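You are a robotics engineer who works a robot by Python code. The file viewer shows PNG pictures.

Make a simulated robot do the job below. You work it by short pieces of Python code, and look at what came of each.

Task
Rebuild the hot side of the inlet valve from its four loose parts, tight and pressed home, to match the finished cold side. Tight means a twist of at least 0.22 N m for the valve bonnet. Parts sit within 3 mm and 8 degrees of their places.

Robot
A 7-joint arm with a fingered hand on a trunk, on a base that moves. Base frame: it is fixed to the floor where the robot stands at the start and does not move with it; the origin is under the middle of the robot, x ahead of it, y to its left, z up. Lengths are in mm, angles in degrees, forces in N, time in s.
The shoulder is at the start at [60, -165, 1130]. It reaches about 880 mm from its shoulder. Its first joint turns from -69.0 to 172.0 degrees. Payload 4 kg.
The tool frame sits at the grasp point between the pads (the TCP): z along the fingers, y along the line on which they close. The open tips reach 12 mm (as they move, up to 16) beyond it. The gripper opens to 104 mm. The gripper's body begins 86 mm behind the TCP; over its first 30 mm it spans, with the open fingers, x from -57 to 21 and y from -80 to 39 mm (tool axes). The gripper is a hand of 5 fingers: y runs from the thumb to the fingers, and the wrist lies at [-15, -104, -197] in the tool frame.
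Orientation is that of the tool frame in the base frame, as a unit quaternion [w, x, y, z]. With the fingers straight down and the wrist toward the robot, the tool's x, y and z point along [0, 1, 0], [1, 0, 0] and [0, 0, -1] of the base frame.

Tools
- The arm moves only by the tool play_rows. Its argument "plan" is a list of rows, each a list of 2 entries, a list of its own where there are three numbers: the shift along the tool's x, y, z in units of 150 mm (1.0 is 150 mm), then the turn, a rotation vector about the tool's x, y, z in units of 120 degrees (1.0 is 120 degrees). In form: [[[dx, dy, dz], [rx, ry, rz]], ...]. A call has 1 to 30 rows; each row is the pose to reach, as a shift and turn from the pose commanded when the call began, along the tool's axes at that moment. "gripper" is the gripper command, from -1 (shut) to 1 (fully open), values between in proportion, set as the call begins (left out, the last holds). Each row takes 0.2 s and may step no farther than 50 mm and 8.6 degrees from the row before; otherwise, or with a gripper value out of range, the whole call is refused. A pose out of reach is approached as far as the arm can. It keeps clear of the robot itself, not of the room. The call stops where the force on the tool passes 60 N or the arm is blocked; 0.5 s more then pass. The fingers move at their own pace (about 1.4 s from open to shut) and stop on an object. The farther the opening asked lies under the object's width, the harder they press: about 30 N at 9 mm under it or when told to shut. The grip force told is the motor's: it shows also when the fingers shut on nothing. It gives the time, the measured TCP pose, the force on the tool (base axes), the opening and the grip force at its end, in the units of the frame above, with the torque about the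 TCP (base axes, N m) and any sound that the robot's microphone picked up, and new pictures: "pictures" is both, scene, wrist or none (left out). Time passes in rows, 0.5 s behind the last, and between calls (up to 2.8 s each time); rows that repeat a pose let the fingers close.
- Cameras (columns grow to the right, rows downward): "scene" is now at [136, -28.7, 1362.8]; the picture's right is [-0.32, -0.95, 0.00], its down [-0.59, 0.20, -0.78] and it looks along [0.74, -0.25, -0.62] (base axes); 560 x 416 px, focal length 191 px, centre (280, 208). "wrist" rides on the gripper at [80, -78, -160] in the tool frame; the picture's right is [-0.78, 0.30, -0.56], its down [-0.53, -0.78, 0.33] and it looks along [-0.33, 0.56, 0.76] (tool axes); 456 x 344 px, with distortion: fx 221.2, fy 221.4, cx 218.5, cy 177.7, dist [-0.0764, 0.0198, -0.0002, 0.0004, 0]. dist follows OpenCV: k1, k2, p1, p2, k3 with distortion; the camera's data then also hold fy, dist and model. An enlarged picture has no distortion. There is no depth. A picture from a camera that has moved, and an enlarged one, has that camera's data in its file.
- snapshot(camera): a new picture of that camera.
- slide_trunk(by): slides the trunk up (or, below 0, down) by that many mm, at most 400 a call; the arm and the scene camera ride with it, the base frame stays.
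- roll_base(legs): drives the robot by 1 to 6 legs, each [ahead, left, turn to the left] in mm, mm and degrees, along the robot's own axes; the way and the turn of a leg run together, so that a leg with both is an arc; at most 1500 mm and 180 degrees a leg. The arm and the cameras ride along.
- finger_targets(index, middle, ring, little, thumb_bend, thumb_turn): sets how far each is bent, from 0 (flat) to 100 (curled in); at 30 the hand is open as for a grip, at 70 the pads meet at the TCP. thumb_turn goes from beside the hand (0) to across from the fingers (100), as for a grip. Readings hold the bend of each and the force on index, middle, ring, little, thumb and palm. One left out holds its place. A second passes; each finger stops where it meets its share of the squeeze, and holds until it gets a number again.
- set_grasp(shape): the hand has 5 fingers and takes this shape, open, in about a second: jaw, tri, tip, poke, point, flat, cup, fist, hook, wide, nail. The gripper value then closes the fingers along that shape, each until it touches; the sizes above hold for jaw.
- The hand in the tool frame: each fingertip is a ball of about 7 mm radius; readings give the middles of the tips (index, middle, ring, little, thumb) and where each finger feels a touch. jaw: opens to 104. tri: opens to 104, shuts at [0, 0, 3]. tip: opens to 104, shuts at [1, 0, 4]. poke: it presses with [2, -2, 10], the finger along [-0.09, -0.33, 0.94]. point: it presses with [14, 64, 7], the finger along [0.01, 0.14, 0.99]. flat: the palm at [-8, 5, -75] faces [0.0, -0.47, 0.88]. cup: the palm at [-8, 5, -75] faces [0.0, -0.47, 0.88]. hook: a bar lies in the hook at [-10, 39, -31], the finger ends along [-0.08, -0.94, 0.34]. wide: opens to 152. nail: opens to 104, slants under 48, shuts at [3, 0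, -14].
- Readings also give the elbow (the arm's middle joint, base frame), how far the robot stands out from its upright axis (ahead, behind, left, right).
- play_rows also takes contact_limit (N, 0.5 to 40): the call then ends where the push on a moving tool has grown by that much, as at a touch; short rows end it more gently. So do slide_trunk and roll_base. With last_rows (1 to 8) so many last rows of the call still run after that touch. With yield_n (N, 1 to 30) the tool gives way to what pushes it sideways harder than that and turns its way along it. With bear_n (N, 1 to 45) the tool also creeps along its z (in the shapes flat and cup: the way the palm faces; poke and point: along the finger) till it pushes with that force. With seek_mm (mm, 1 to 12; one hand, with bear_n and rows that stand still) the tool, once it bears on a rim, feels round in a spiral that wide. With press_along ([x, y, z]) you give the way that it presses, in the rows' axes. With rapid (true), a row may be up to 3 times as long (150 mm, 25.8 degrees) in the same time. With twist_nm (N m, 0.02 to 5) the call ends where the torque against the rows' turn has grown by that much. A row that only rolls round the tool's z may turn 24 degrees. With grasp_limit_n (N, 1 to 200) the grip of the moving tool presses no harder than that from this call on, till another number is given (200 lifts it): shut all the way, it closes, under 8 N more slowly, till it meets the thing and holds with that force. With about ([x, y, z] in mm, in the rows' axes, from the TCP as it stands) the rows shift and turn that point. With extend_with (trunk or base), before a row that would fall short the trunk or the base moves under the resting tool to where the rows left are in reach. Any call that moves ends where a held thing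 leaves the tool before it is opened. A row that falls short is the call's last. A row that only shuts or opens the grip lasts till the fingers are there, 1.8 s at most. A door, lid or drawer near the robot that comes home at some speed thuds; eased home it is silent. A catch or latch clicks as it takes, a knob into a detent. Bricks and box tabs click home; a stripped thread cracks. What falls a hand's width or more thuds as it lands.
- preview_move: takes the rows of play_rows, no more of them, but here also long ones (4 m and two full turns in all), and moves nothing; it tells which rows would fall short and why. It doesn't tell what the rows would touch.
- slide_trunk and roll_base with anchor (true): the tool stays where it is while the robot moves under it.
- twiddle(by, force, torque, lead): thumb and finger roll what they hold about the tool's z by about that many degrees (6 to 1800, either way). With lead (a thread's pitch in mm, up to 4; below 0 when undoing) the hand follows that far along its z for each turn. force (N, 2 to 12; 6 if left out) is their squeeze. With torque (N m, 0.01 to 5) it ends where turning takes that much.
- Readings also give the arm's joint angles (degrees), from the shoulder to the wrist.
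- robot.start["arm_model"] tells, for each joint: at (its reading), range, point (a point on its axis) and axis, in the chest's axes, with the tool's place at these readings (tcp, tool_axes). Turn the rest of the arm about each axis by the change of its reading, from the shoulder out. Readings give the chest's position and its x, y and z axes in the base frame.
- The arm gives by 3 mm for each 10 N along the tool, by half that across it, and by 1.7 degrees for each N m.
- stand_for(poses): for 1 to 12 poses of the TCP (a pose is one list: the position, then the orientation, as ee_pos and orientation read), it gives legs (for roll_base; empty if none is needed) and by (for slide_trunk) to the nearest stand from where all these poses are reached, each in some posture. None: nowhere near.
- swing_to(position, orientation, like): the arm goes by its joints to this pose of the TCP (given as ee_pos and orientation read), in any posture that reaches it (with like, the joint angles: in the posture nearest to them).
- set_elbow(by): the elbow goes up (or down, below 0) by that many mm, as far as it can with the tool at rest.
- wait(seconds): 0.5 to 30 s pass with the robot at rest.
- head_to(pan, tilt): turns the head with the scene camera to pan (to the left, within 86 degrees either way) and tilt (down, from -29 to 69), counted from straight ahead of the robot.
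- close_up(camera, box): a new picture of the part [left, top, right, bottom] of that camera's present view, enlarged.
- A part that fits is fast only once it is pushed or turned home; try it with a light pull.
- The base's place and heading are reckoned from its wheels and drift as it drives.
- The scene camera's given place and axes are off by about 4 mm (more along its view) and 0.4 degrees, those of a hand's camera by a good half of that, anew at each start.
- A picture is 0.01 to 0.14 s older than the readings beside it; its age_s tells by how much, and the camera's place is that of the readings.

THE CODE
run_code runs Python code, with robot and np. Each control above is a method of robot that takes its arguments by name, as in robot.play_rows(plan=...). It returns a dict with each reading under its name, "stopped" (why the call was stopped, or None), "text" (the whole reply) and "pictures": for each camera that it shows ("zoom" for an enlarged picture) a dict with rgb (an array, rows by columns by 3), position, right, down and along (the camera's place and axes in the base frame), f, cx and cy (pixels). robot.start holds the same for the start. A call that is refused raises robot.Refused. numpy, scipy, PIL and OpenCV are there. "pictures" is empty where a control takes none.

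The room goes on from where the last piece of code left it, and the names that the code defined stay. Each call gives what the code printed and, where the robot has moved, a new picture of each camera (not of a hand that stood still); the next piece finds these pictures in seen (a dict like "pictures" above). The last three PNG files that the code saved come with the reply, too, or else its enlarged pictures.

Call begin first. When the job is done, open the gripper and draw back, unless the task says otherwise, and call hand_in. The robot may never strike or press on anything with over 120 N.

Request:
begin()

```text
The code runs in /workdir/runs/start0.
t: 0.0
ee_pos: [426.7, 147.8, 1073.5]
orientation: [-0.001, 0.707, 0.707, -0.001]
wrist_force: [1.0, -0.4, -0.1]
moment: [0.01, 0.0, -0.05]
width: 103.5
grasp_force: 0.1
shape: jaw
bend: [30.0, 30.0, 30.0, 30.0, 30.0, 97.0]
finger forces: [0.0, 0.0, 0.1, 0.0, 0.1, 0.1]
fingertips: [[7.1, 58.0, 2.6], [-11.5, 59.4, 4.1], [-27.4, 58.5, -0.4], [-42.9, 57.5, -18.5], [-0.1, -59.0, 2.7]]
joint angles: [110.9, 6.1, -83.1, 108.0, -103.9, 99.6, -80.2]
elbow: [375.4, -181.9, 1255.5]
trunk travel left (down, up): [-625.0, 285.0]
robot x, y, heading: [-1.7, -2.8, -0.0]
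stands out: [503.0, 240.0, 240.0, 244.0]
chest position: [2.5, -1.4, 1130.1]
chest axes: [[1.0, 0.0, -0.0025], [0.0, 1.0, 0.0007], [0.0025, -0.0007, 1.0]]
head pan, tilt: [-18.5, 38.3]
at 0 s; pictures: scene, wrist
```

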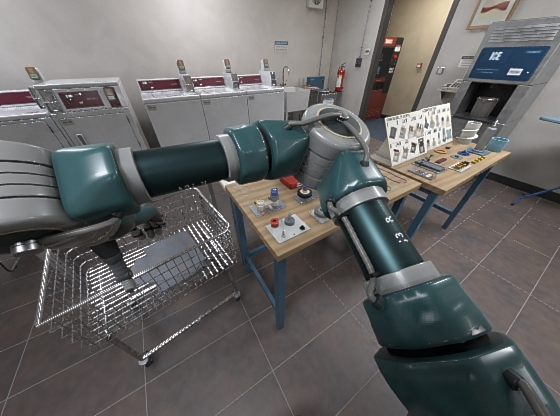

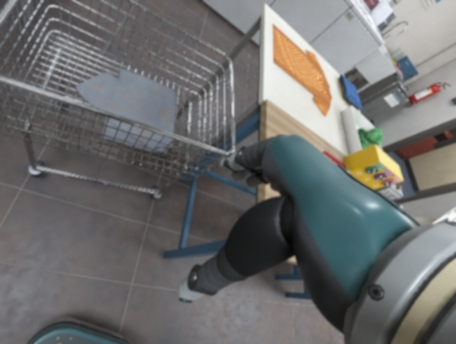

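```python
print(robot.start.keys())
print(robot.start['text'] if 'text' in robot.start else '')
print(robot.start['arm_model'])
r=robot.close_up(camera='scene',box=[230,160,350,250])
print({k:(v if k!='rgb' else v.shape) for k,v in r['pictures']['zoom'].items()})
r=robot.close_up(camera='scene',box=[360,90,520,210])
```

```text
dict_keys(['stopped', 'text', 't', 'ee_pos', 'orientation', 'wrist_force', 'moment', 'width', 'grasp_force', 'shape', 'bend', 'finger forces', 'fingertips', 'joint angles', 'elbow', 'trunk travel left (down, up)', 'robot x, y, heading', 'stands out', 'chest position', 'chest axes', 'head pan, tilt', 'pictures', 'arm_model'])
t: 0.0
ee_pos: [426.7, 147.8, 1073.5]
orientation: [-0.001, 0.707, 0.707, -0.001]
wrist_force: [1.0, -0.4, -0.1]
moment: [0.01, 0.0, -0.05]
width: 103.5
grasp_force: 0.1
shape: jaw
bend: [30.0, 30.0, 30.0, 30.0, 30.0, 97.0]
finger forces: [0.0, 0.0, 0.1, 0.0, 0.1, 0.1]
fingertips: [[7.1, 58.0, 2.6], [-11.5, 59.4, 4.1], [-27.4, 58.5, -0.4], [-42.9, 57.5, -18.5], [-0.1, -59.0, 2.7]]
joint angles: [110.9, 6.1, -83.1, 108.0, -103.9, 99.6, -80.2]
elbow: [375.4, -181.9, 1255.5]
trunk travel left (down, up): [-625.0, 285.0]
robot x, y, heading: [-1.7, -2.8, -0.0]
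stands out: [503.0, 240.0, 240.0, 244.0]
chest position: [2.5, -1.4, 1130.1]
chest axes: [[1.0, 0.0, -0.0025], [0.0, 1.0, 0.0007], [0.0025, -0.0007, 1.0]]
head pan, tilt: [-18.5, 38.3]
{'at': [110.94, 6.09, -83.11, 108.02, -103.86, 99.63, -80.19], 'range': [[-66.0, 170.0], [-23.0, 147.0], [-147.0, 147.0], [2.0, 144.0], [-164.0, 164.0], [-115.0, 115.0], [-172.0, 172.0]], 'point': [[57.1, -94.2, 0.1], [57.1, -164.2, 0.2], [151.8, -175.0, 36.7], [373.7, -180.4, 124.8], [367.7, -76.8, 135.7], [316.6, 134.6, 142.5], [349.9, 134.6, 98.7]], 'axis': [[0.0, -1.0, 0.0007], [0.3598, -0.0007, -0.933], [0.9278, -0.1058, 0.3578], [-0.369, -0.1185, 0.9218], [-0.2345, 0.9716, 0.031], [-0.7847, -0.1704, -0.596], [0.6049, -0.0007, -0.7963]], 'slides': [False, False, False, False, False, False, False], 'tcp': [421.8, 149.5, -54.4], 'tool_axes': [[0.0004, 1.0, -0.0006], [1.0, -0.0004, 0.0039], [0.0039, -0.0006, -1.0]]}
{'position': array([ 136. ,  -28.7, 1362.8]), 'right': array([-3.178e-01, -9.481e-01,  1.000e-04]), 'down': array([-0.59  ,  0.1977, -0.7828]), 'along': array([ 0.7422, -0.2489, -0.6223]), 'f': 884.8, 'cx': 233.8, 'cy': 221.9, 'age_s': 0.042, 'rgb': (416, 560, 3)}
at 0 s; pictures: 002_zoom.png, 003_zoom.png
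```

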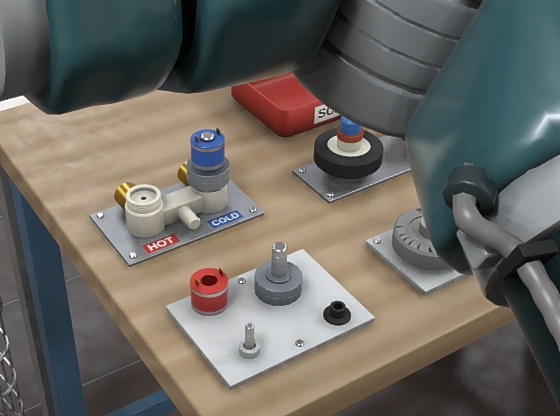

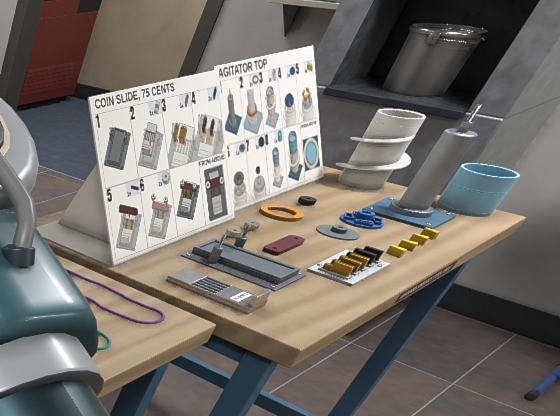

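```python
from PIL import Image
import cv2, json
def up(p,name,k=2):
    im=Image.fromarray(p['rgb']); im=im.resize((im.width*k,im.height*k),Image.LANCZOS); im.save(name)
r=robot.close_up(camera='scene',box=[245,180,293,220]); up(r['pictures']['zoom'],'a.png')
r=robot.close_up(camera='scene',box=[262,206,316,248]); up(r['pictures']['zoom'],'b.png')
r=robot.close_up(camera='scene',box=[200,120,420,290]); up(r['pictures']['zoom'],'c.png')
```

```text
at 0 s; pictures: a.png, b.png, c.png
```

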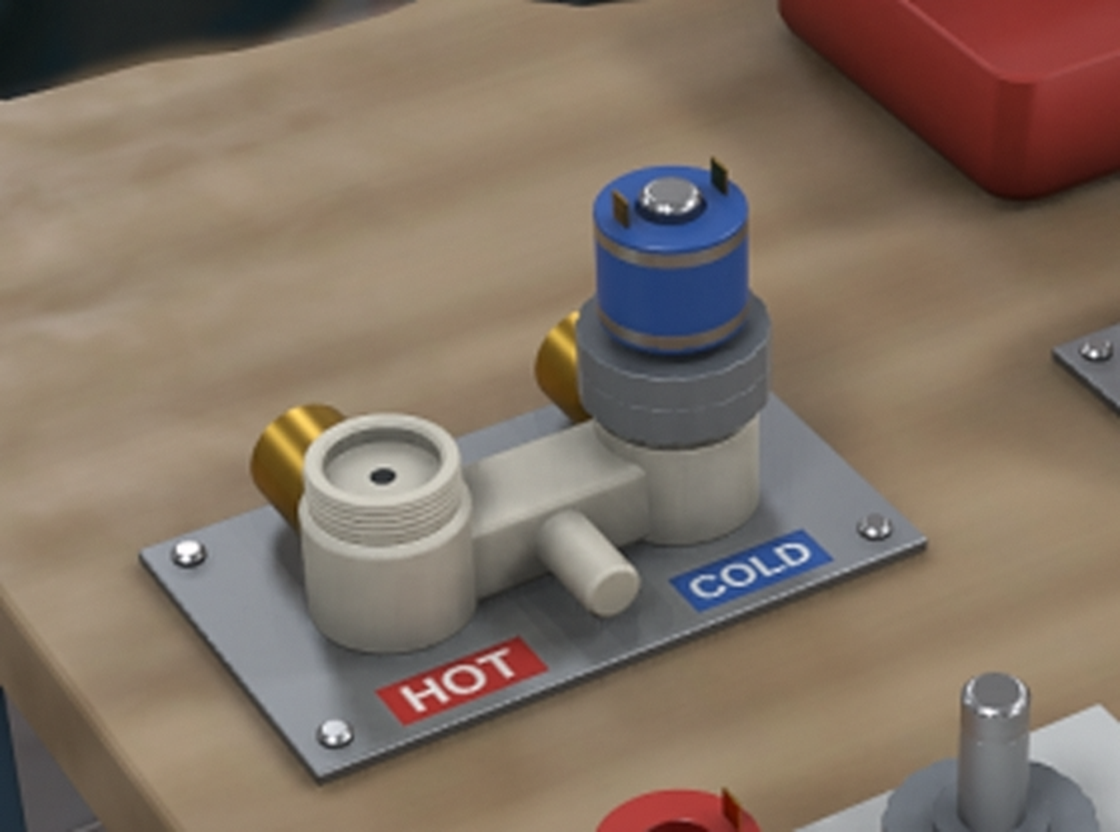

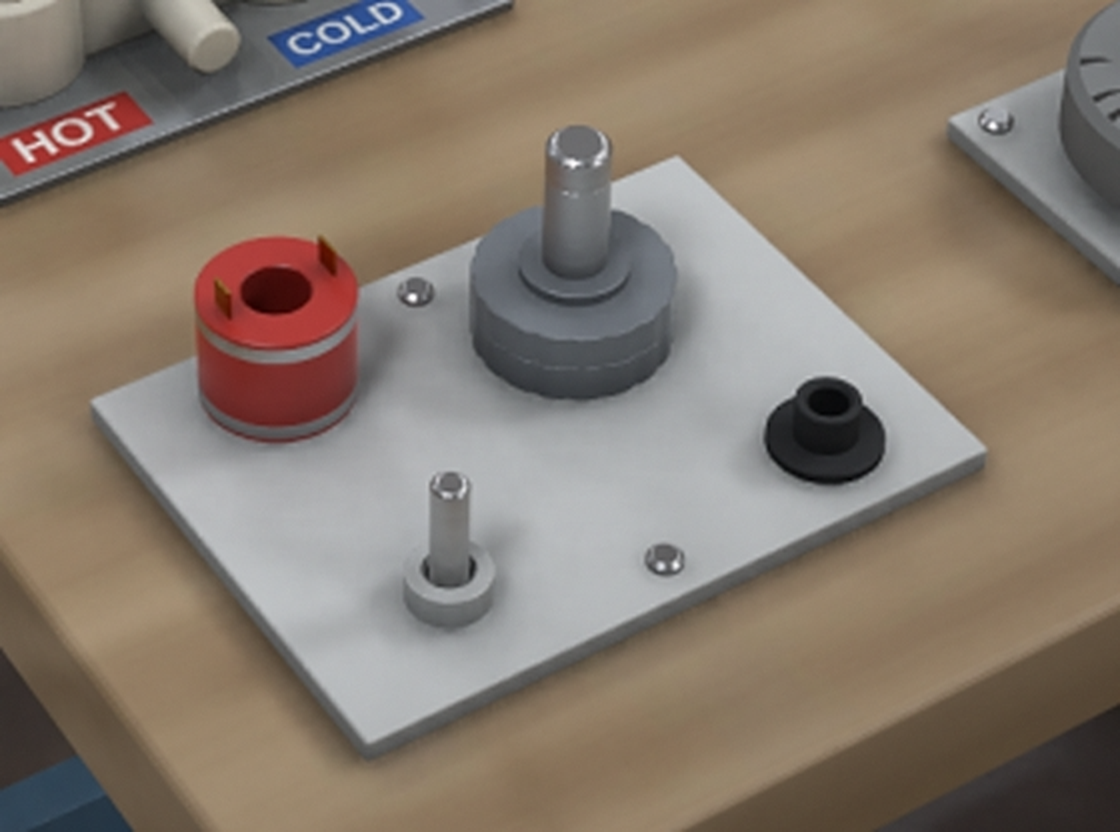

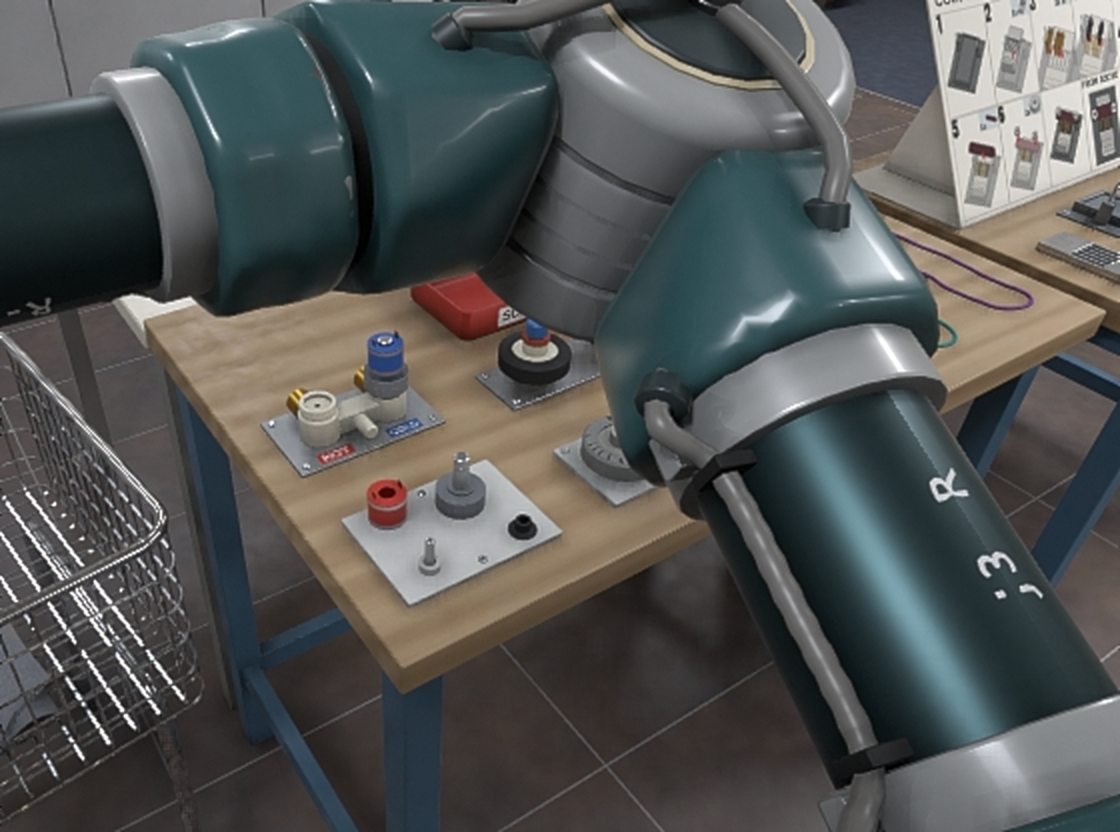

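```python
from scipy.spatial.transform import Rotation as Rot
from scipy.optimize import least_squares
np.set_printoptions(precision=2,suppress=True,linewidth=160)
def q2R(q): return Rot.from_quat([q[1],q[2],q[3],q[0]]).as_matrix()
def R2q(R):
    q=Rot.from_matrix(R).as_quat(); return [float(q[3]),float(q[0]),float(q[1]),float(q[2])]
def camR(p):
    M=np.stack([p['right'],p['down'],p['along']],1); U,_,Vt=np.linalg.svd(M); return U@Vt
def ray(p,u,v,k=1):
    u=(u+0.5)/k-0.5; v=(v+0.5)/k-0.5
    d=camR(p)@np.array([(u-p['cx'])/p['f'],(v-p['cy'])/p.get('fy',p['f']),1.0])
    return np.array(p['position'],float),d/np.linalg.norm(d)
def onz(p,u,v,z,k=1):
    o,d=ray(p,u,v,k); return o+d*(z-o[2])/d[2]
def proj(p,X,k=1):
    c=(np.atleast_2d(X)-np.array(p['position']))@camR(p)
    uv=np.stack([p['cx']+p['f']*c[:,0]/c[:,2],p['cy']+p.get('fy',p['f'])*c[:,1]/c[:,2]],1)
    return (uv+0.5)*k-0.5
def tri(rays):
    A=np.zeros((3,3));b=np.zeros(3)
    for o,d in rays:
        P=np.eye(3)-np.outer(d,d);A+=P;b+=P@o
    X=np.linalg.solve(A,b)
    return X,[float(np.linalg.norm(np.cross(X-o,d))) for o,d in rays]
def zoom(cam,box,name=None,k=2):
    p=robot.close_up(camera=cam,box=[float(b) for b in box])['pictures']['zoom']
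    if name: up(p,name,k)
    return p
S={}
S['a0']=zoom('scene',[230,160,350,250],'a.png')
r=robot.slide_trunk(by=200); print(r['text'])
s=robot.snapshot(camera='scene')['pictures']['scene']; print({k:v for k,v in s.items() if k!='rgb'})
S['a1']=zoom('scene',[230,190,350,280],'b.png')
```

```text
t: 2.9
ee_pos: [427.6, 147.6, 1273.2]
orientation: [-0.002, 0.707, 0.707, 0.0]
wrist_force: [0.5, -0.5, -0.2]
moment: [0.0, -0.01, 0.0]
width: 103.5
grasp_force: 0.0
shape: jaw
bend: [30.0, 30.0, 30.0, 30.0, 30.0, 97.0]
finger forces: [0.1, 0.0, 0.0, 0.0, 0.0, 0.1]
fingertips: [[7.1, 58.0, 2.6], [-11.5, 59.4, 4.1], [-27.4, 58.5, -0.4], [-42.9, 57.5, -18.5], [-0.1, -59.0, 2.7]]
joint angles: [111.2, 6.1, -83.0, 107.9, -103.5, 99.6, -80.3]
elbow: [379.5, -180.2, 1450.7]
trunk travel left (down, up): [-825.0, 85.0]
robot x, y, heading: [-1.7, -2.8, -0.0]
stands out: [504.0, 240.0, 240.0, 244.0]
chest position: [3.8, -1.4, 1326.8]
chest axes: [[1.0, 0.0, -0.0026], [0.0, 1.0, 0.0007], [0.0026, -0.0007, 1.0]]
head pan, tilt: [-18.5, 38.3]
{'position': array([ 136.6,  -28.8, 1560. ]), 'right': array([-0.32, -0.95,  0.  ]), 'down': array([-0.59,  0.2 , -0.78]), 'along': array([ 0.74, -0.25, -0.62]), 'f': 191.4, 'cx': 280.0, 'cy': 208.0, 'age_s': 0.045}
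at 3 s; pictures: scene, wrist, a.png, b.png
```

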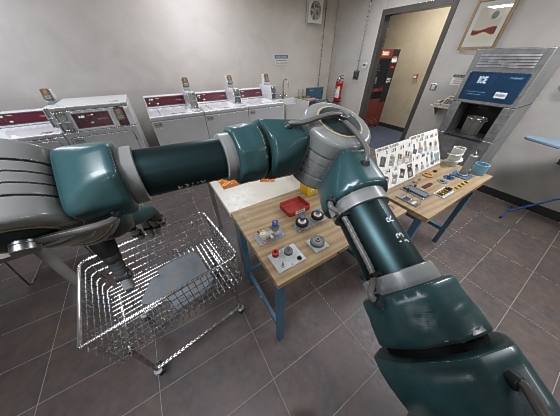

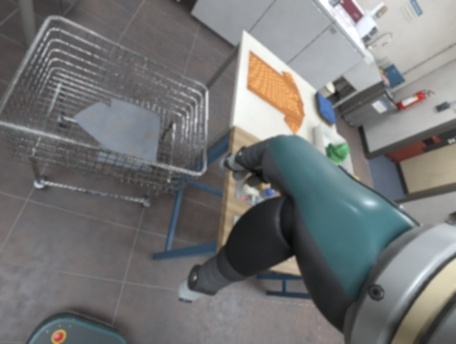

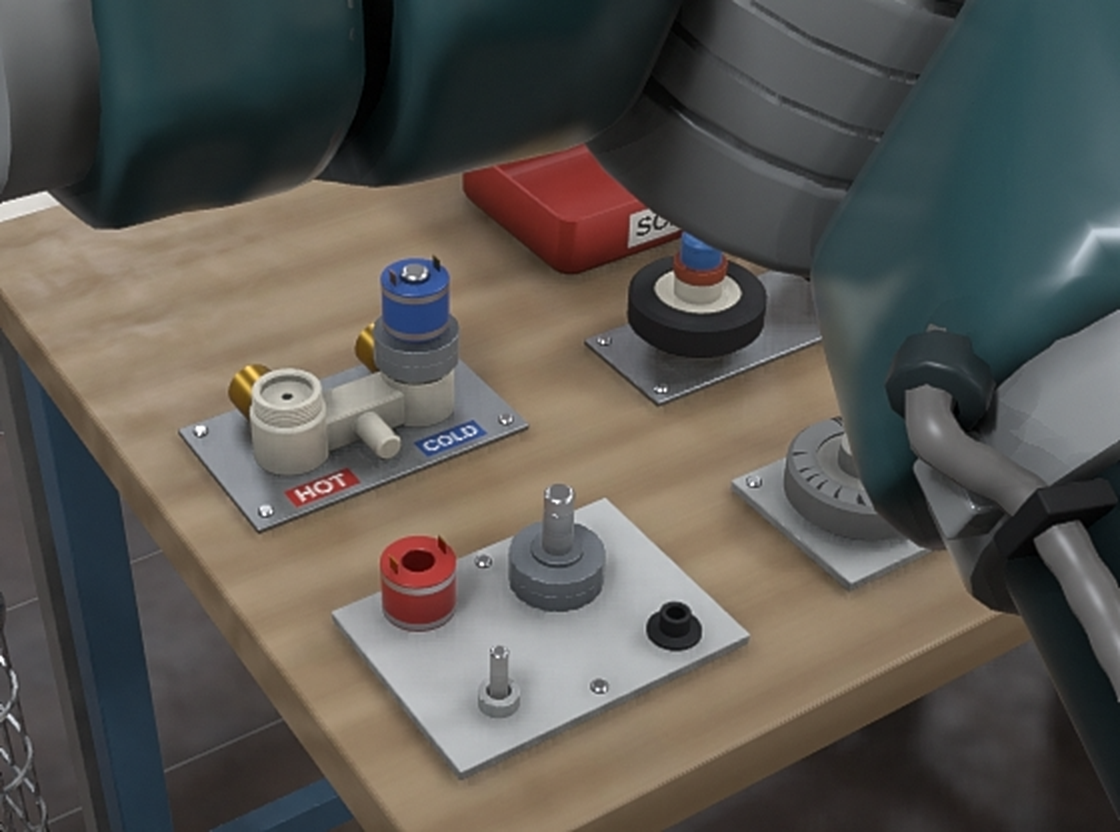

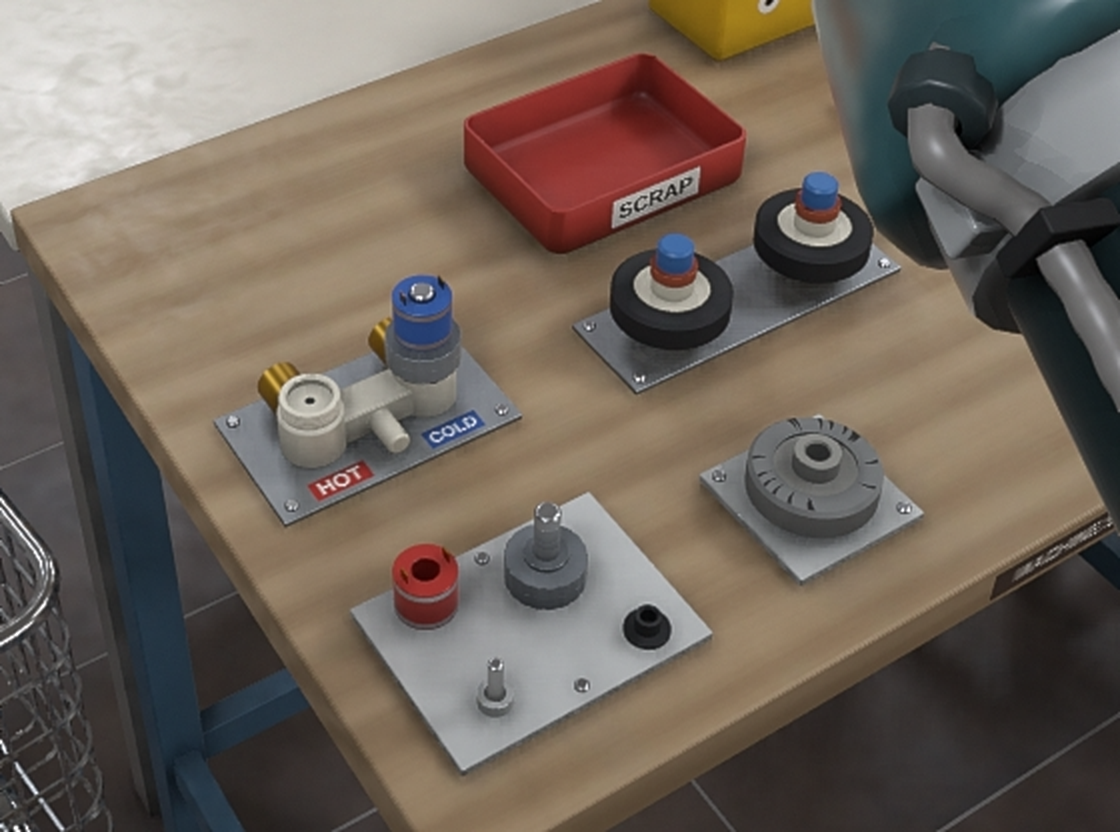

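```python
pts={'v_sBL':((200,431),(233,421)),'v_sFL':((265,511),(291,506)),'v_sFR':((505,419),(502,410)),
't_sB':((483,561),(482,558)),'t_sF':((599,686),(582,685)),'hot':((287,396),(310,400)),'coldtop':((414,270),(422,290)),
'bontop':((559,491),(546,511)),'pltop':((499,651),(495,663)),'coil':((418,559),(425,569)),'dia':((675,610),(648,613)),
'tFL':((461,766),(463,766)),'tFR':((748,634),(711,631)),'tBL':((333,613),(352,609)),'tBR':((605,499),(588,493))}
for k,(a,b) in pts.items():
    X,e=tri([ray(S['a0'],*a,2),ray(S['a1'],*b,2)]); print(k,X,np.round(e,1))
s=seen['scene']
for uv in [(279,283),(231,212),(406,209)]: print(onz(s,*uv,765))
```

```text
v_sBL [ 856.87 -125.79  803.69] [0.3 0.3]
v_sFL [ 780.96 -141.87  807.05] [0.1 0.1]
v_sFR [ 812.42 -275.9   807.13] [0.4 0.4]
t_sB [ 712.87 -229.68  807.86] [0.2 0.2]
t_sF [ 621.88 -251.32  807.45] [0.2 0.2]
hot [ 825.1  -165.88  839.16] [0.2 0.2]
coldtop [ 840.48 -237.22  888.6 ] [0.3 0.3]
bontop [ 689.39 -256.25  861.97] [0.2 0.2]
pltop [ 627.73 -207.23  837.18] [0.1 0.1]
coil [ 693.19 -192.23  836.82] [0. 0.]
dia [ 644.18 -295.79  818.72] [0.2 0.2]
tFL [ 595.85 -180.06  810.09] [0.2 0.2]
tFR [ 633.33 -327.55  804.11] [0.1 0.1]
tBL [ 706.5  -155.6   802.94] [0.3 0.3]
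tBR [ 738.74 -301.1   805.68] [0. 0.]
[ 575.26 -171.23  765.  ]
[1146.34  -31.29  765.  ]
[  809.17 -1135.68   765.  ]
at 3 s; pictures: none, as the robot has not moved
```

```python
LAST={}
def upd(r):
    LAST.update({k:v for k,v in r.items() if k!='pictures'}); return r
def now():
    return upd(robot.wait(seconds=0.5))
def P(): return np.array(LAST['ee_pos'],float)
def RR(): return q2R(LAST['orientation'])
def Ryaw(psi):
    a=np.radians(psi); return np.array([[-np.sin(a),np.cos(a),0],[np.cos(a),np.sin(a),0],[0,0,-1.0]]).T
def yaw(R=None):
    R=RR() if R is None else R
    return np.degrees(np.arctan2(R[1,1],R[0,1]))
def tilt(R=None):
    R=RR() if R is None else R
    return np.degrees(R[:2,2])
def brief(r=None):
    r=r or LAST
    print('t',r['t'],'pos',r['ee_pos'],'yaw %.1f'%yaw(q2R(r['orientation'])),'tilt',tilt(q2R(r['orientation'])),'F',r['wrist_force'],'M',r['moment'],'w',r['width'],'g',r['grasp_force'],'ff',r['finger forces'],'stop',r['stopped'])
def rows_to(pos,R=None,step=30,astep=7,hold=0):
    R0=RR();p0=P()
    d=R0.T@(np.array(pos,float)-p0)
    rv=np.zeros(3) if R is None else np.degrees(Rot.from_matrix(R0.T@R).as_rotvec())
    n=int(max(1,np.ceil(np.linalg.norm(d)/step),np.ceil(np.linalg.norm(rv)/astep)))
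    rows=[[(d*i/n/150).tolist(),(rv*i/n/120).tolist()] for i in range(1,n+1)]
    return rows+[rows[-1]]*hold
def goto(pos,R=None,step=30,astep=7,hold=0,quiet=False,**kw):
    rows=rows_to(pos,R,step,astep,hold)
    while len(rows)>30:
        r=upd(robot.play_rows(plan=rows[:25],**kw))
        if r['stopped']: brief(r); return r
        rows=rows_to(pos,R,step,astep,hold)
    r=upd(robot.play_rows(plan=rows,**kw))
    if not quiet: brief(r)
    return r
now(); brief()
tgt=[400,-200,1273]
print(robot.preview_move(plan=rows_to(tgt,Ryaw(45)))['text'])
```

```text
t 3.5 pos [427.5, 147.6, 1273.7] yaw 0.0 tilt [-0.16  0.16] F [-0.3, 0.0, 0.8] M [0.01, 0.05, 0.0] w 103.5 g 0.2 ff [0.1, 0.1, 0.0, 0.0, 0.0, 0.0] stop None
every row is in reach
fingertips at the last pose, as now bent (base frame): [[435.0, -154.0, 1271.0], [448.0, -165.0, 1270.0], [460.0, -177.0, 1274.0], [469.0, -189.0, 1293.0], [357.0, -241.0, 1272.0]]
at 3 s; pictures: scene, wrist
```

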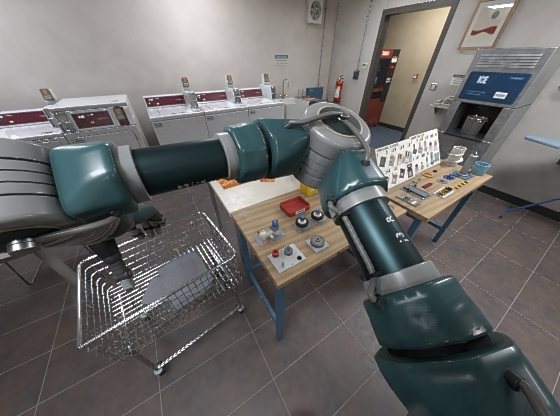

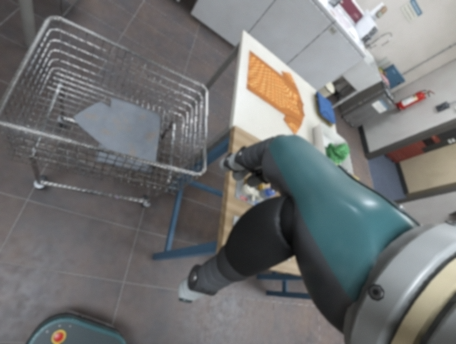

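```python
r=goto([480,-100,1130],Ryaw(50)); print(r['text'])
```

```text
t 6.0 pos [481.1, -99.7, 1128.9] yaw 49.9 tilt [ 0.07 -0.15] F [0.5, 1.5, -1.1] M [0.0, 0.0, 0.0] w 103.5 g 0.1 ff [0.1, 0.0, 0.0, 0.1, 0.0, 0.0] stop None
t: 6.0
ee_pos: [481.1, -99.7, 1128.9]
orientation: [0.001, 0.343, 0.939, -0.001]
wrist_force: [0.5, 1.5, -1.1]
moment: [0.0, 0.0, 0.0]
width: 103.5
grasp_force: 0.1
shape: jaw
bend: [30.0, 30.0, 30.0, 30.0, 30.0, 97.0]
finger forces: [0.1, 0.0, 0.0, 0.1, 0.0, 0.0]
fingertips: [[7.1, 58.0, 2.6], [-11.5, 59.4, 4.1], [-27.4, 58.5, -0.4], [-42.9, 57.5, -18.5], [-0.1, -59.0, 2.7]]
joint angles: [88.3, 60.8, -88.6, 120.8, -98.5, 54.0, -167.7]
elbow: [241.1, -454.4, 1328.1]
joints allow a turn about the tool's z of: [350.0, 0.0]
trunk travel left (down, up): [-825.0, 85.0]
robot x, y, heading: [-1.7, -2.8, -0.0]
stands out: [560.0, 240.0, 240.0, 522.0]
chest position: [4.0, -3.1, 1332.7]
chest axes: [[1.0, 0.0, -0.0023], [0.0, 1.0, 0.0026], [0.0023, -0.0026, 1.0]]
head pan, tilt: [-18.5, 38.3]
at 6 s; pictures: scene, wrist
```

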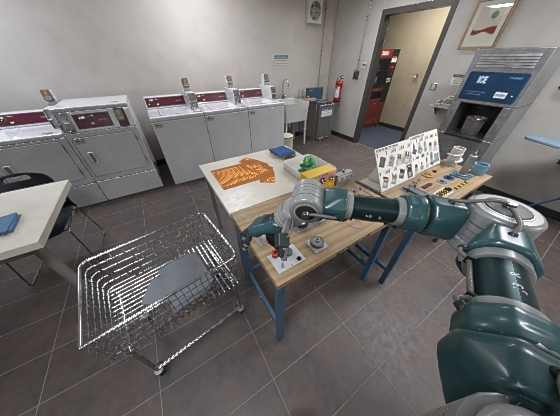

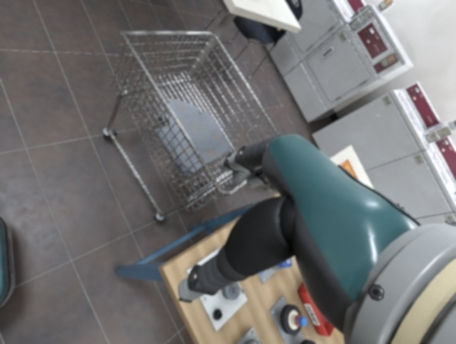

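```python
AM=robot.start['arm_model']
AT=np.array(AM['at']);PT=np.array(AM['point']);AX=np.array(AM['axis']);AX/=np.linalg.norm(AX,axis=1)[:,None];RG=np.array(AM['range'])
T0=np.array(AM['tcp']);RT0=np.array(AM['tool_axes']).T
def fk(q,full=False):
    R=np.eye(3);t=np.zeros(3);js=[]
    for i in range(7):
        js.append(R@PT[i]+t)
        Ri=Rot.from_rotvec(AX[i]*np.radians(q[i]-AT[i])).as_matrix()
        t=t+R@(PT[i]-Ri@PT[i]);R=R@Ri
    return (R@T0+t,R@RT0,js) if full else (R@T0+t,R@RT0)
p,R,js=fk(LAST['joint angles'],True);C=np.array(LAST['chest axes']).T
print(C@p+LAST['chest position'],yaw(C@R),C@js[3]+LAST['chest position'])
def ik(p,R,q0,w=0.02):
    def f(q):
        a,b=fk(q)
        return np.r_[a-p,np.degrees(Rot.from_matrix(b@R.T).as_rotvec())*3,w*(q-q0)]
    s=least_squares(f,np.clip(q0,RG[:,0]+1,RG[:,1]-1),bounds=(RG[:,0],RG[:,1]))
    return s.x,np.linalg.norm(s.fun[:6])
for pc in [(580,-100,-280),(420,-120,-300)]:
  for q0 in [np.array([60,50,-70,100,80,-50,10.]),np.array([60,50,-70,100,-98,54,-120.])]:
    print(pc,q0)
    for psi in [45,15,-15,-45,75,105,135]:
        q,e=ik(np.array(pc,float),Ryaw(psi),q0); print(psi,np.round(q),round(e,1),np.round(fk(q,True)[2][3]))
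```

```text
[ 478.52  -97.85 1132.03] 50.06276628576109 [ 244.43 -454.34 1326.83]
(580, -100, -280) [ 60.  50. -70. 100.  80. -50.  10.]
45 [ 67.  48. -72.  97.  74. -55.   2.] 0.0 [ 283. -403.  -90.]
15 [ 63.  45. -70. 105.  48. -67.  44.] 0.0 [ 286. -393. -106.]
-15 [ 63.  38. -70. 105.  35. -89.  75.] 0.0 [ 309. -359. -119.]
-45 [  66.   29.  -72.   98.   33. -108.  100.] 0.0 [ 339. -314. -120.]
75 [ 65.  42. -65.  84.  95. -66. -43.] 0.0 [ 300. -380. -103.]
105 [ 67.  33. -62.  67. 103. -86. -76.] 0.0 [ 333. -334. -106.]
135 [  72.   23.  -65.   51.  101. -105. -105.] 0.0 [ 365. -278.  -91.]
(580, -100, -280) [  60.   50.  -70.  100.  -98.   54. -120.]
45 [  99.   46. -117.   97.  -92.   32. -172.] 1.3 [ 304. -397.   30.]
15 [  70.   47.  -79.  105. -130.   64. -132.] 0.0 [ 291. -398.  -79.]
-15 [  72.   40.  -81.  105. -141.   84.  -99.] 0.0 [ 318. -367.  -82.]
-45 [  75.   31.  -84.   98. -138.  102.  -72.] 0.0 [ 349. -322.  -76.]
75 [ 117.   35. -147.  104. -100.    6. -172.] 58.8 [ 319. -348.  115.]
105 [ 102.   26. -147.   62. -164.  -64. -123.] 61.1 [ 363. -306.   48.]
135 [  79.    7. -147.    2. -164. -115. -130.] 75.4 [ 387. -192.  -82.]
(420, -120, -300) [ 60.  50. -70. 100.  80. -50.  10.]
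45 [ 54.  68. -71. 129.  59. -52.  19.] 0.0 [ 181. -471.  -80.]
15 [ 48.  62. -67. 136.  36. -72.  59.] 0.0 [ 194. -455. -113.]
-15 [  47.   50.  -67.  136.   26. -100.   86.] 0.0 [ 233. -414. -151.]
-45 [  67.   42.  -87.  130.   40. -115.  126.] 0.0 [ 304. -376. -101.]
75 [ 57.  65. -70. 119.  90. -54. -29.] 0.0 [ 196. -464.  -82.]
105 [ 56.  57. -65. 108. 104. -73. -63.] 0.0 [ 230. -438. -105.]
135 [ 59.  47. -66.  99. 107. -92. -87.] 0.0 [ 271. -402. -117.]
(420, -120, -300) [  60.   50.  -70.  100.  -98.   54. -120.]
45 [  59.   68.  -77.  129. -121.   50. -159.] 0.0 [ 184. -473.  -69.]
15 [  56.   63.  -76.  136. -144.   70. -118.] 0.0 [ 203. -458.  -91.]
-15 [  59.   52.  -80.  136. -151.   96.  -87.] 0.0 [ 250. -421. -113.]
-45 [  67.   42.  -87.  130. -140.  115.  -54.] 0.0 [ 304. -376. -102.]
75 [ 118.   53. -147.  126. -110.   18. -172.] 29.7 [ 254. -428.   88.]
105 [ 117.   46. -147.  129. -127.   18. -172.] 84.9 [ 283. -401.   95.]
135 [ 116.   37. -147.  132. -141.   22. -172.] 139.0 [ 315. -360.  106.]
at 6 s; pictures: none, as the robot has not moved
```

```python
C=np.array(LAST['chest axes']).T
tp=np.array([480,-120,1130.])
q,e=ik(C.T@(tp-LAST['chest position']),C.T@Ryaw(45),np.array([70,55,-70,115,75,-50,10.]));print(q,e)
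try:
    r=upd(robot.swing_to(position=tp.tolist(),orientation=R2q(Ryaw(45)),like=q.tolist())); print(r['text'])
except robot.Refused as ex: print(ex)
```

```text
[ 72.82  62.67 -70.65 121.55  77.   -61.43  13.85] 0.002196961275456096
t: 11.1
ee_pos: [480.0, -118.9, 1129.0]
orientation: [0.0, 0.381, 0.924, 0.001]
wrist_force: [-1.4, -0.4, 0.1]
moment: [0.0, 0.0, -0.01]
width: 103.7
grasp_force: 0.1
shape: jaw
bend: [30.0, 30.0, 30.0, 30.0, 30.0, 97.0]
finger forces: [0.0, 0.1, 0.1, 0.0, 0.0, 0.1]
fingertips: [[7.1, 58.0, 2.6], [-11.5, 59.4, 4.1], [-27.4, 58.5, -0.4], [-42.9, 57.5, -18.5], [-0.1, -59.0, 2.7]]
joint angles: [70.0, 62.1, -66.9, 121.8, 76.5, -63.1, 13.6]
elbow: [227.8, -457.7, 1278.5]
trunk travel left (down, up): [-825.0, 85.0]
robot x, y, heading: [-1.7, -2.8, -0.0]
stands out: [561.0, 240.0, 240.0, 534.0]
chest position: [3.1, -3.6, 1332.1]
chest axes: [[1.0, 0.0, -0.0021], [0.0, 1.0, 0.003], [0.0021, -0.003, 1.0]]
head pan, tilt: [-18.5, 38.3]
at 11 s; pictures: scene, wrist
```

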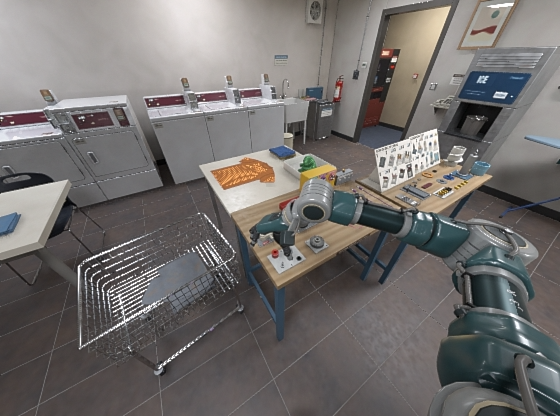

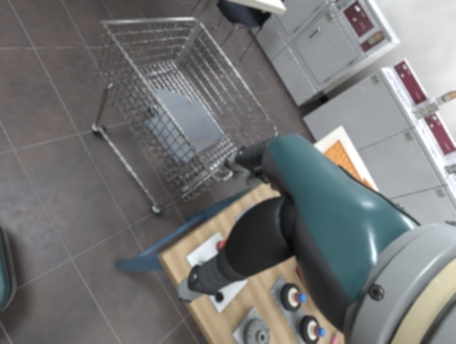

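```python
r=upd(robot.roll_base(legs=[[0,-175,0],[230,0,0]])); print(r['text'])
r=upd(robot.head_to(pan=0,tilt=52))
```

```text
t: 15.0
ee_pos: [713.4, -296.9, 1130.2]
orientation: [-0.001, 0.38, 0.925, 0.001]
wrist_force: [0.2, 0.0, 1.1]
moment: [0.01, 0.02, -0.02]
width: 103.7
grasp_force: 0.1
shape: jaw
bend: [30.0, 30.0, 30.0, 30.0, 30.0, 97.0]
finger forces: [0.0, 0.1, 0.0, 0.0, 0.0, 0.0]
fingertips: [[7.1, 58.0, 2.6], [-11.5, 59.4, 4.1], [-27.4, 58.5, -0.4], [-42.9, 57.5, -18.5], [-0.1, -59.0, 2.7]]
joint angles: [70.0, 62.1, -67.0, 121.8, 76.6, -63.0, 13.5]
elbow: [462.8, -633.1, 1279.9]
trunk travel left (down, up): [-826.0, 84.0]
robot x, y, heading: [233.0, -176.3, 0.2]
stands out: [562.0, 240.0, 240.0, 534.0]
chest position: [237.4, -181.9, 1331.6]
chest axes: [[1.0, 0.0025, -0.0025], [-0.0025, 1.0, 0.003], [0.0025, -0.003, 1.0]]
head pan, tilt: [-18.5, 38.3]
at 16 s; pictures: scene, wrist
```

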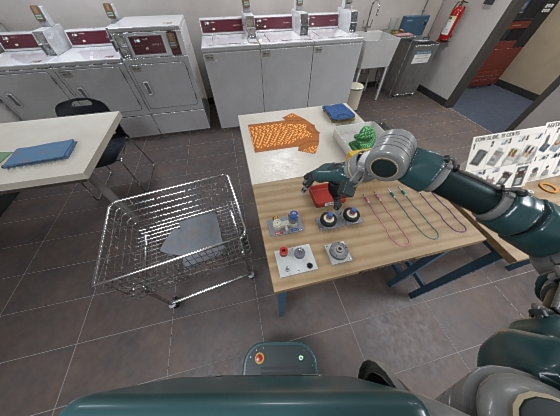

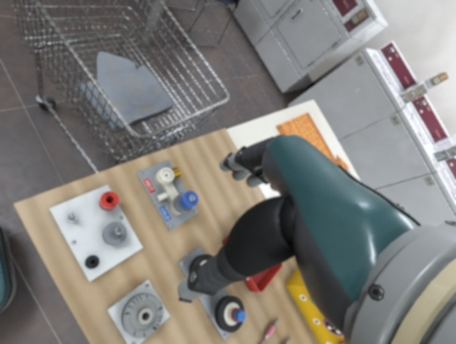

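```python
def snap(cam): return robot.snapshot(camera=cam)['pictures'][cam]
def zat(cam,X,w=None,name=None,k=2):
    s=snap(cam); uv=proj(s,X)[0]
    if cam=='wrist':
        x=(uv[0]-s['cx'])/s['f'];y=(uv[1]-s['cy'])/s['f'];r2=x*x+y*y;g=1-0.0764*r2+0.0198*r2*r2
        uv=np.array([s['cx']+s['f']*x*g,s['cy']+s['f']*y*g])
    H,W=s['rgb'].shape[:2]; w=w or W/6; h=w*H/W
    l=np.clip(uv[0]-w/2,0,W-w);t=np.clip(uv[1]-h/2,0,H-h)
    return zoom(cam,[l,t,l+w,t+h],name,k)
S['h0']=zat('scene',[740,-210,820],name='a.png')
S['w0']=zat('wrist',[740,-210,820],w=200,name='c.png')
r=upd(robot.slide_trunk(by=-200)); brief()
S['h1']=zat('scene',[740,-210,820],w=110,name='b.png')
```

```text
t 19.2 pos [713.1, -296.8, 931.0] yaw 45.3 tilt [0.04 0.11] F [-0.2, -0.5, -0.2] M [-0.01, -0.01, 0.01] w 103.7 g 0.1 ff [0.0, 0.0, 0.1, 0.0, 0.0, 0.0] stop None
at 19 s; pictures: scene, wrist, a.png, c.png, b.png
```

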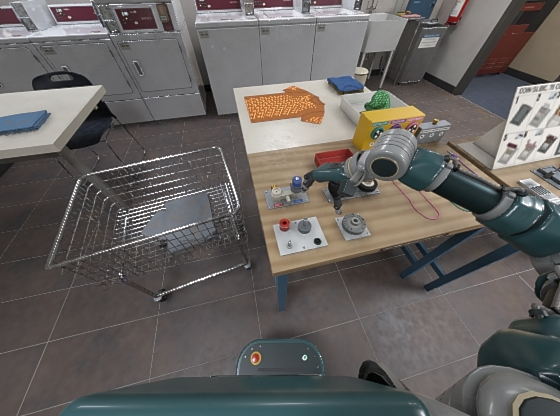

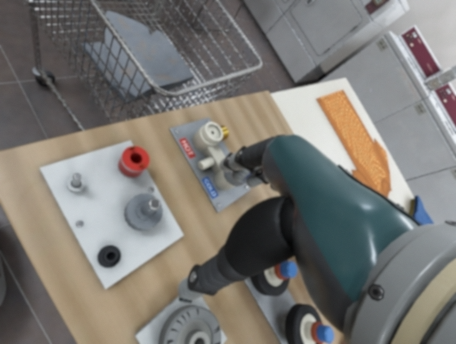

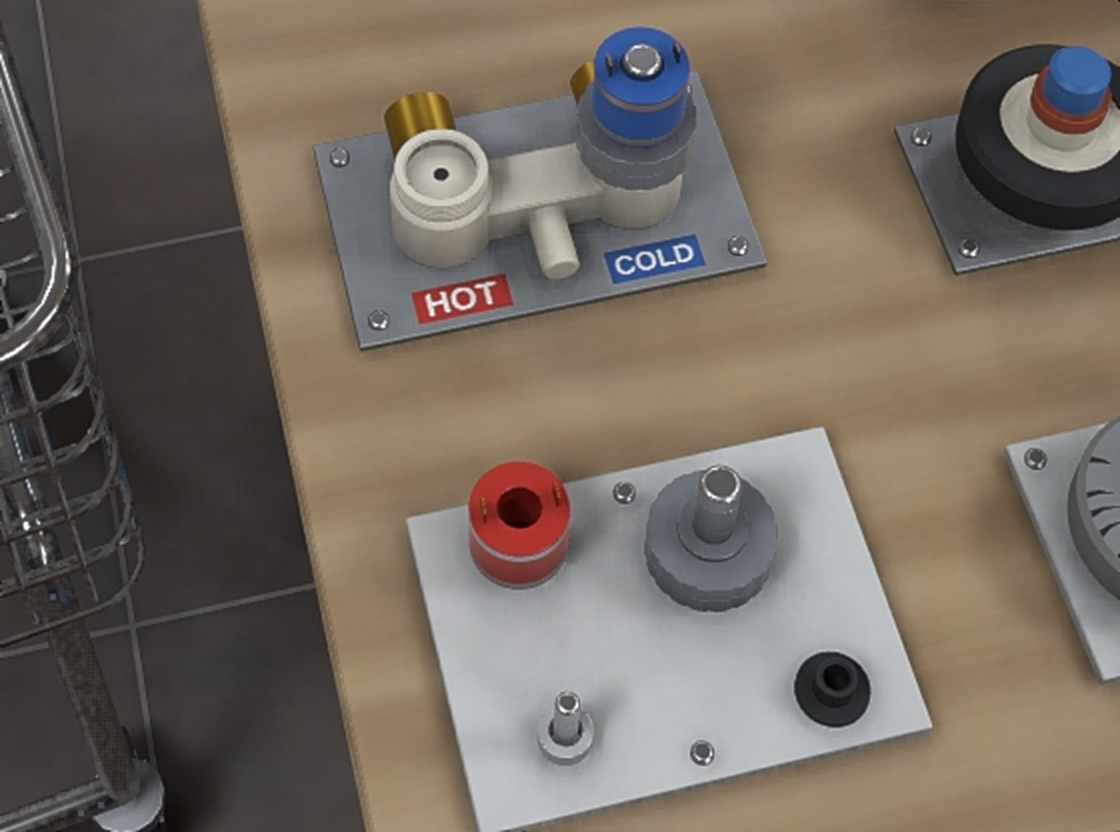

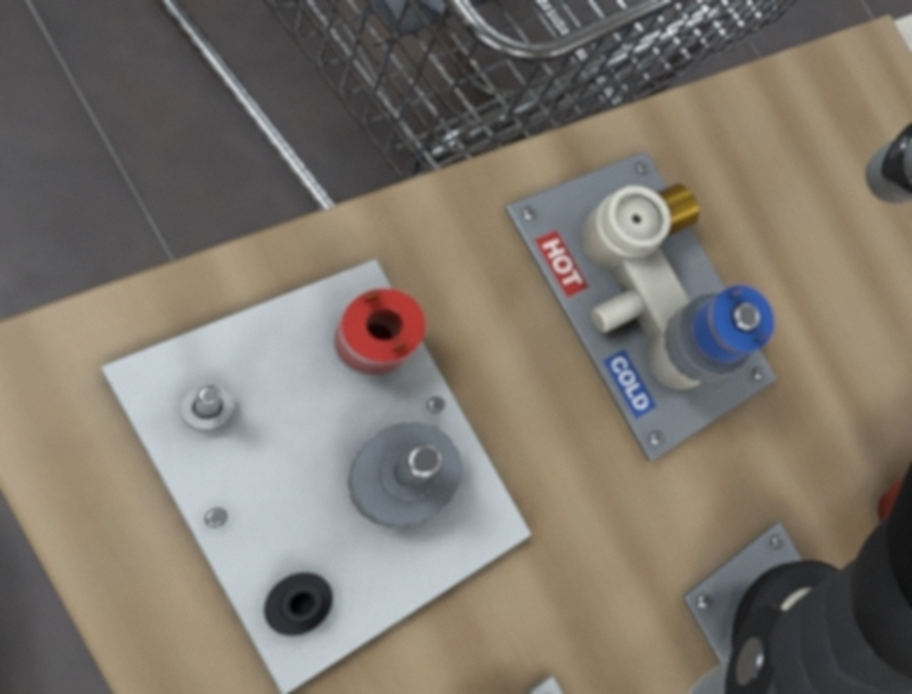

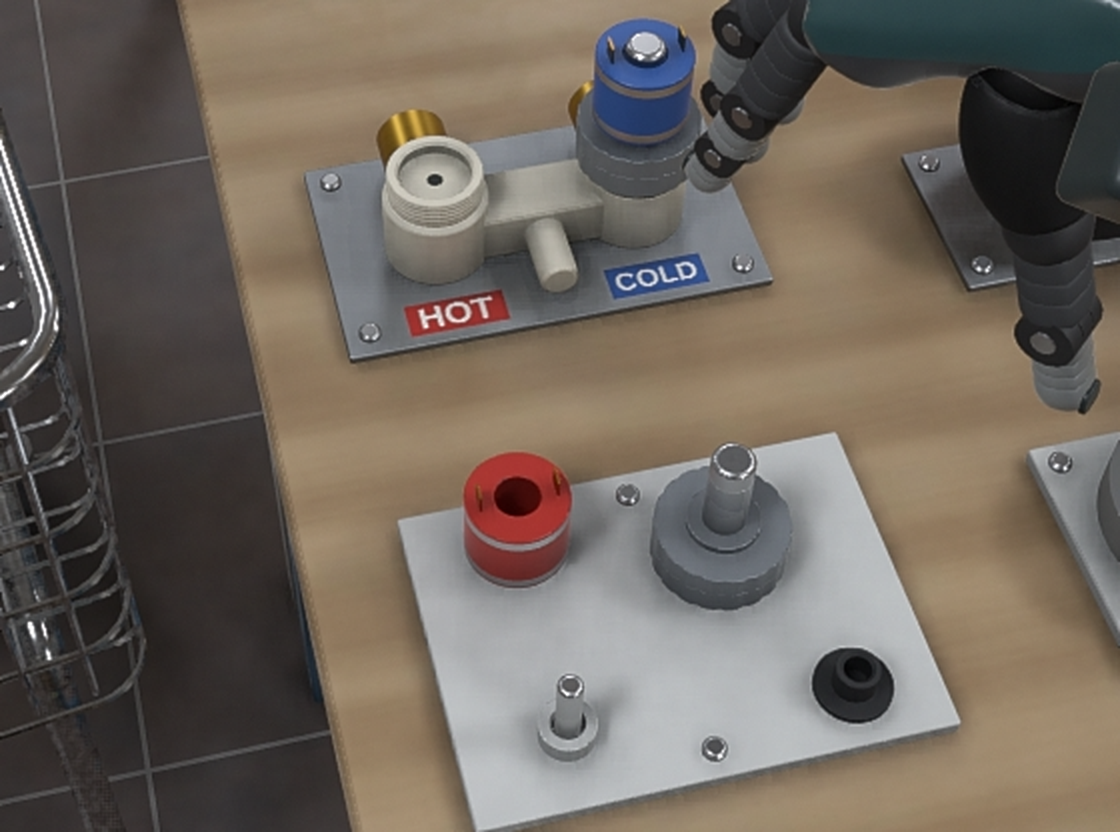

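```python
goto([730,-260,980],Ryaw(45))
r=upd(robot.set_grasp(shape='tip')); print(r['text'])
r=upd(robot.play_rows(plan=[[[0,0,0],[0,0,0]]],gripper=-0.6)); print(r['text'])
zat('scene',P()+[0,0,30],w=110,name='a.png');zat('wrist',P(),w=160,name='b.png');
```

```text
t 20.3 pos [730.7, -259.9, 980.3] yaw 45.0 tilt [-0.06  0.15] F [0.7, -0.4, 0.3] M [-0.03, 0.01, -0.01] w 103.7 g 0.0 ff [0.1, 0.0, 0.0, 0.0, 0.0, 0.1] stop None
t: 21.2
ee_pos: [730.8, -260.0, 980.0]
orientation: [-0.001, 0.383, 0.924, 0.001]
wrist_force: [0.3, 0.2, 1.1]
moment: [0.01, -0.01, 0.0]
width: 97.6
grasp_force: 0.1
shape: tip
bend: [31.0, 90.0, 93.0, 92.0, 33.0, 97.0]
finger forces: [0.0, 0.1, 0.0, 0.0, 0.0, 0.1]
fingertips: [[-0.1, 58.6, 2.4], [-9.6, -3.7, -43.3], [-24.8, -7.4, -51.7], [-35.8, -9.1, -54.9], [-0.1, -59.0, 2.7]]
joint angles: [76.4, 53.7, -65.0, 118.3, 78.0, -70.8, 18.4]
elbow: [508.6, -606.5, 1087.4]
trunk travel left (down, up): [-626.0, 284.0]
robot x, y, heading: [233.3, -176.4, 0.2]
stands out: [557.0, 240.0, 240.0, 505.0]
chest position: [235.2, -181.6, 1131.4]
chest axes: [[1.0, 0.0025, -0.0023], [-0.0025, 1.0, 0.0027], [0.0024, -0.0027, 1.0]]
head pan, tilt: [-0.1, 52.0]
t: 23.1
ee_pos: [730.8, -259.9, 979.9]
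orientation: [-0.001, 0.383, 0.924, 0.001]
wrist_force: [0.4, 0.3, 0.1]
mean force: [-0.05, -0.11, 0.02]
moment: [0.0, 0.01, -0.02]
width: 19.9
grasp_force: 0.1
shape: tip
bend: [63.0, 93.0, 95.0, 96.0, 62.0, 100.0]
finger forces: [0.0, 0.1, 0.1, 0.1, 0.1, 0.1]
fingertips: [[0.5, 16.1, 3.9], [-8.8, -3.6, -47.7], [-25.1, -7.3, -55.2], [-37.2, -7.6, -61.6], [-0.1, -19.6, 2.9]]
joint angles: [76.4, 53.7, -65.0, 118.3, 78.1, -70.8, 18.4]
elbow: [508.6, -606.5, 1087.4]
joints allow a turn about the tool's z of: [150.0, -180.0]
trunk travel left (down, up): [-626.0, 284.0]
robot x, y, heading: [233.3, -176.4, 0.2]
stands out: [557.0, 240.0, 240.0, 505.0]
chest position: [235.2, -181.5, 1131.4]
chest axes: [[1.0, 0.0025, -0.0024], [-0.0025, 1.0, 0.0027], [0.0024, -0.0027, 1.0]]
head pan, tilt: [-0.1, 52.0]
at 23 s; pictures: scene, wrist, a.png, b.png
```

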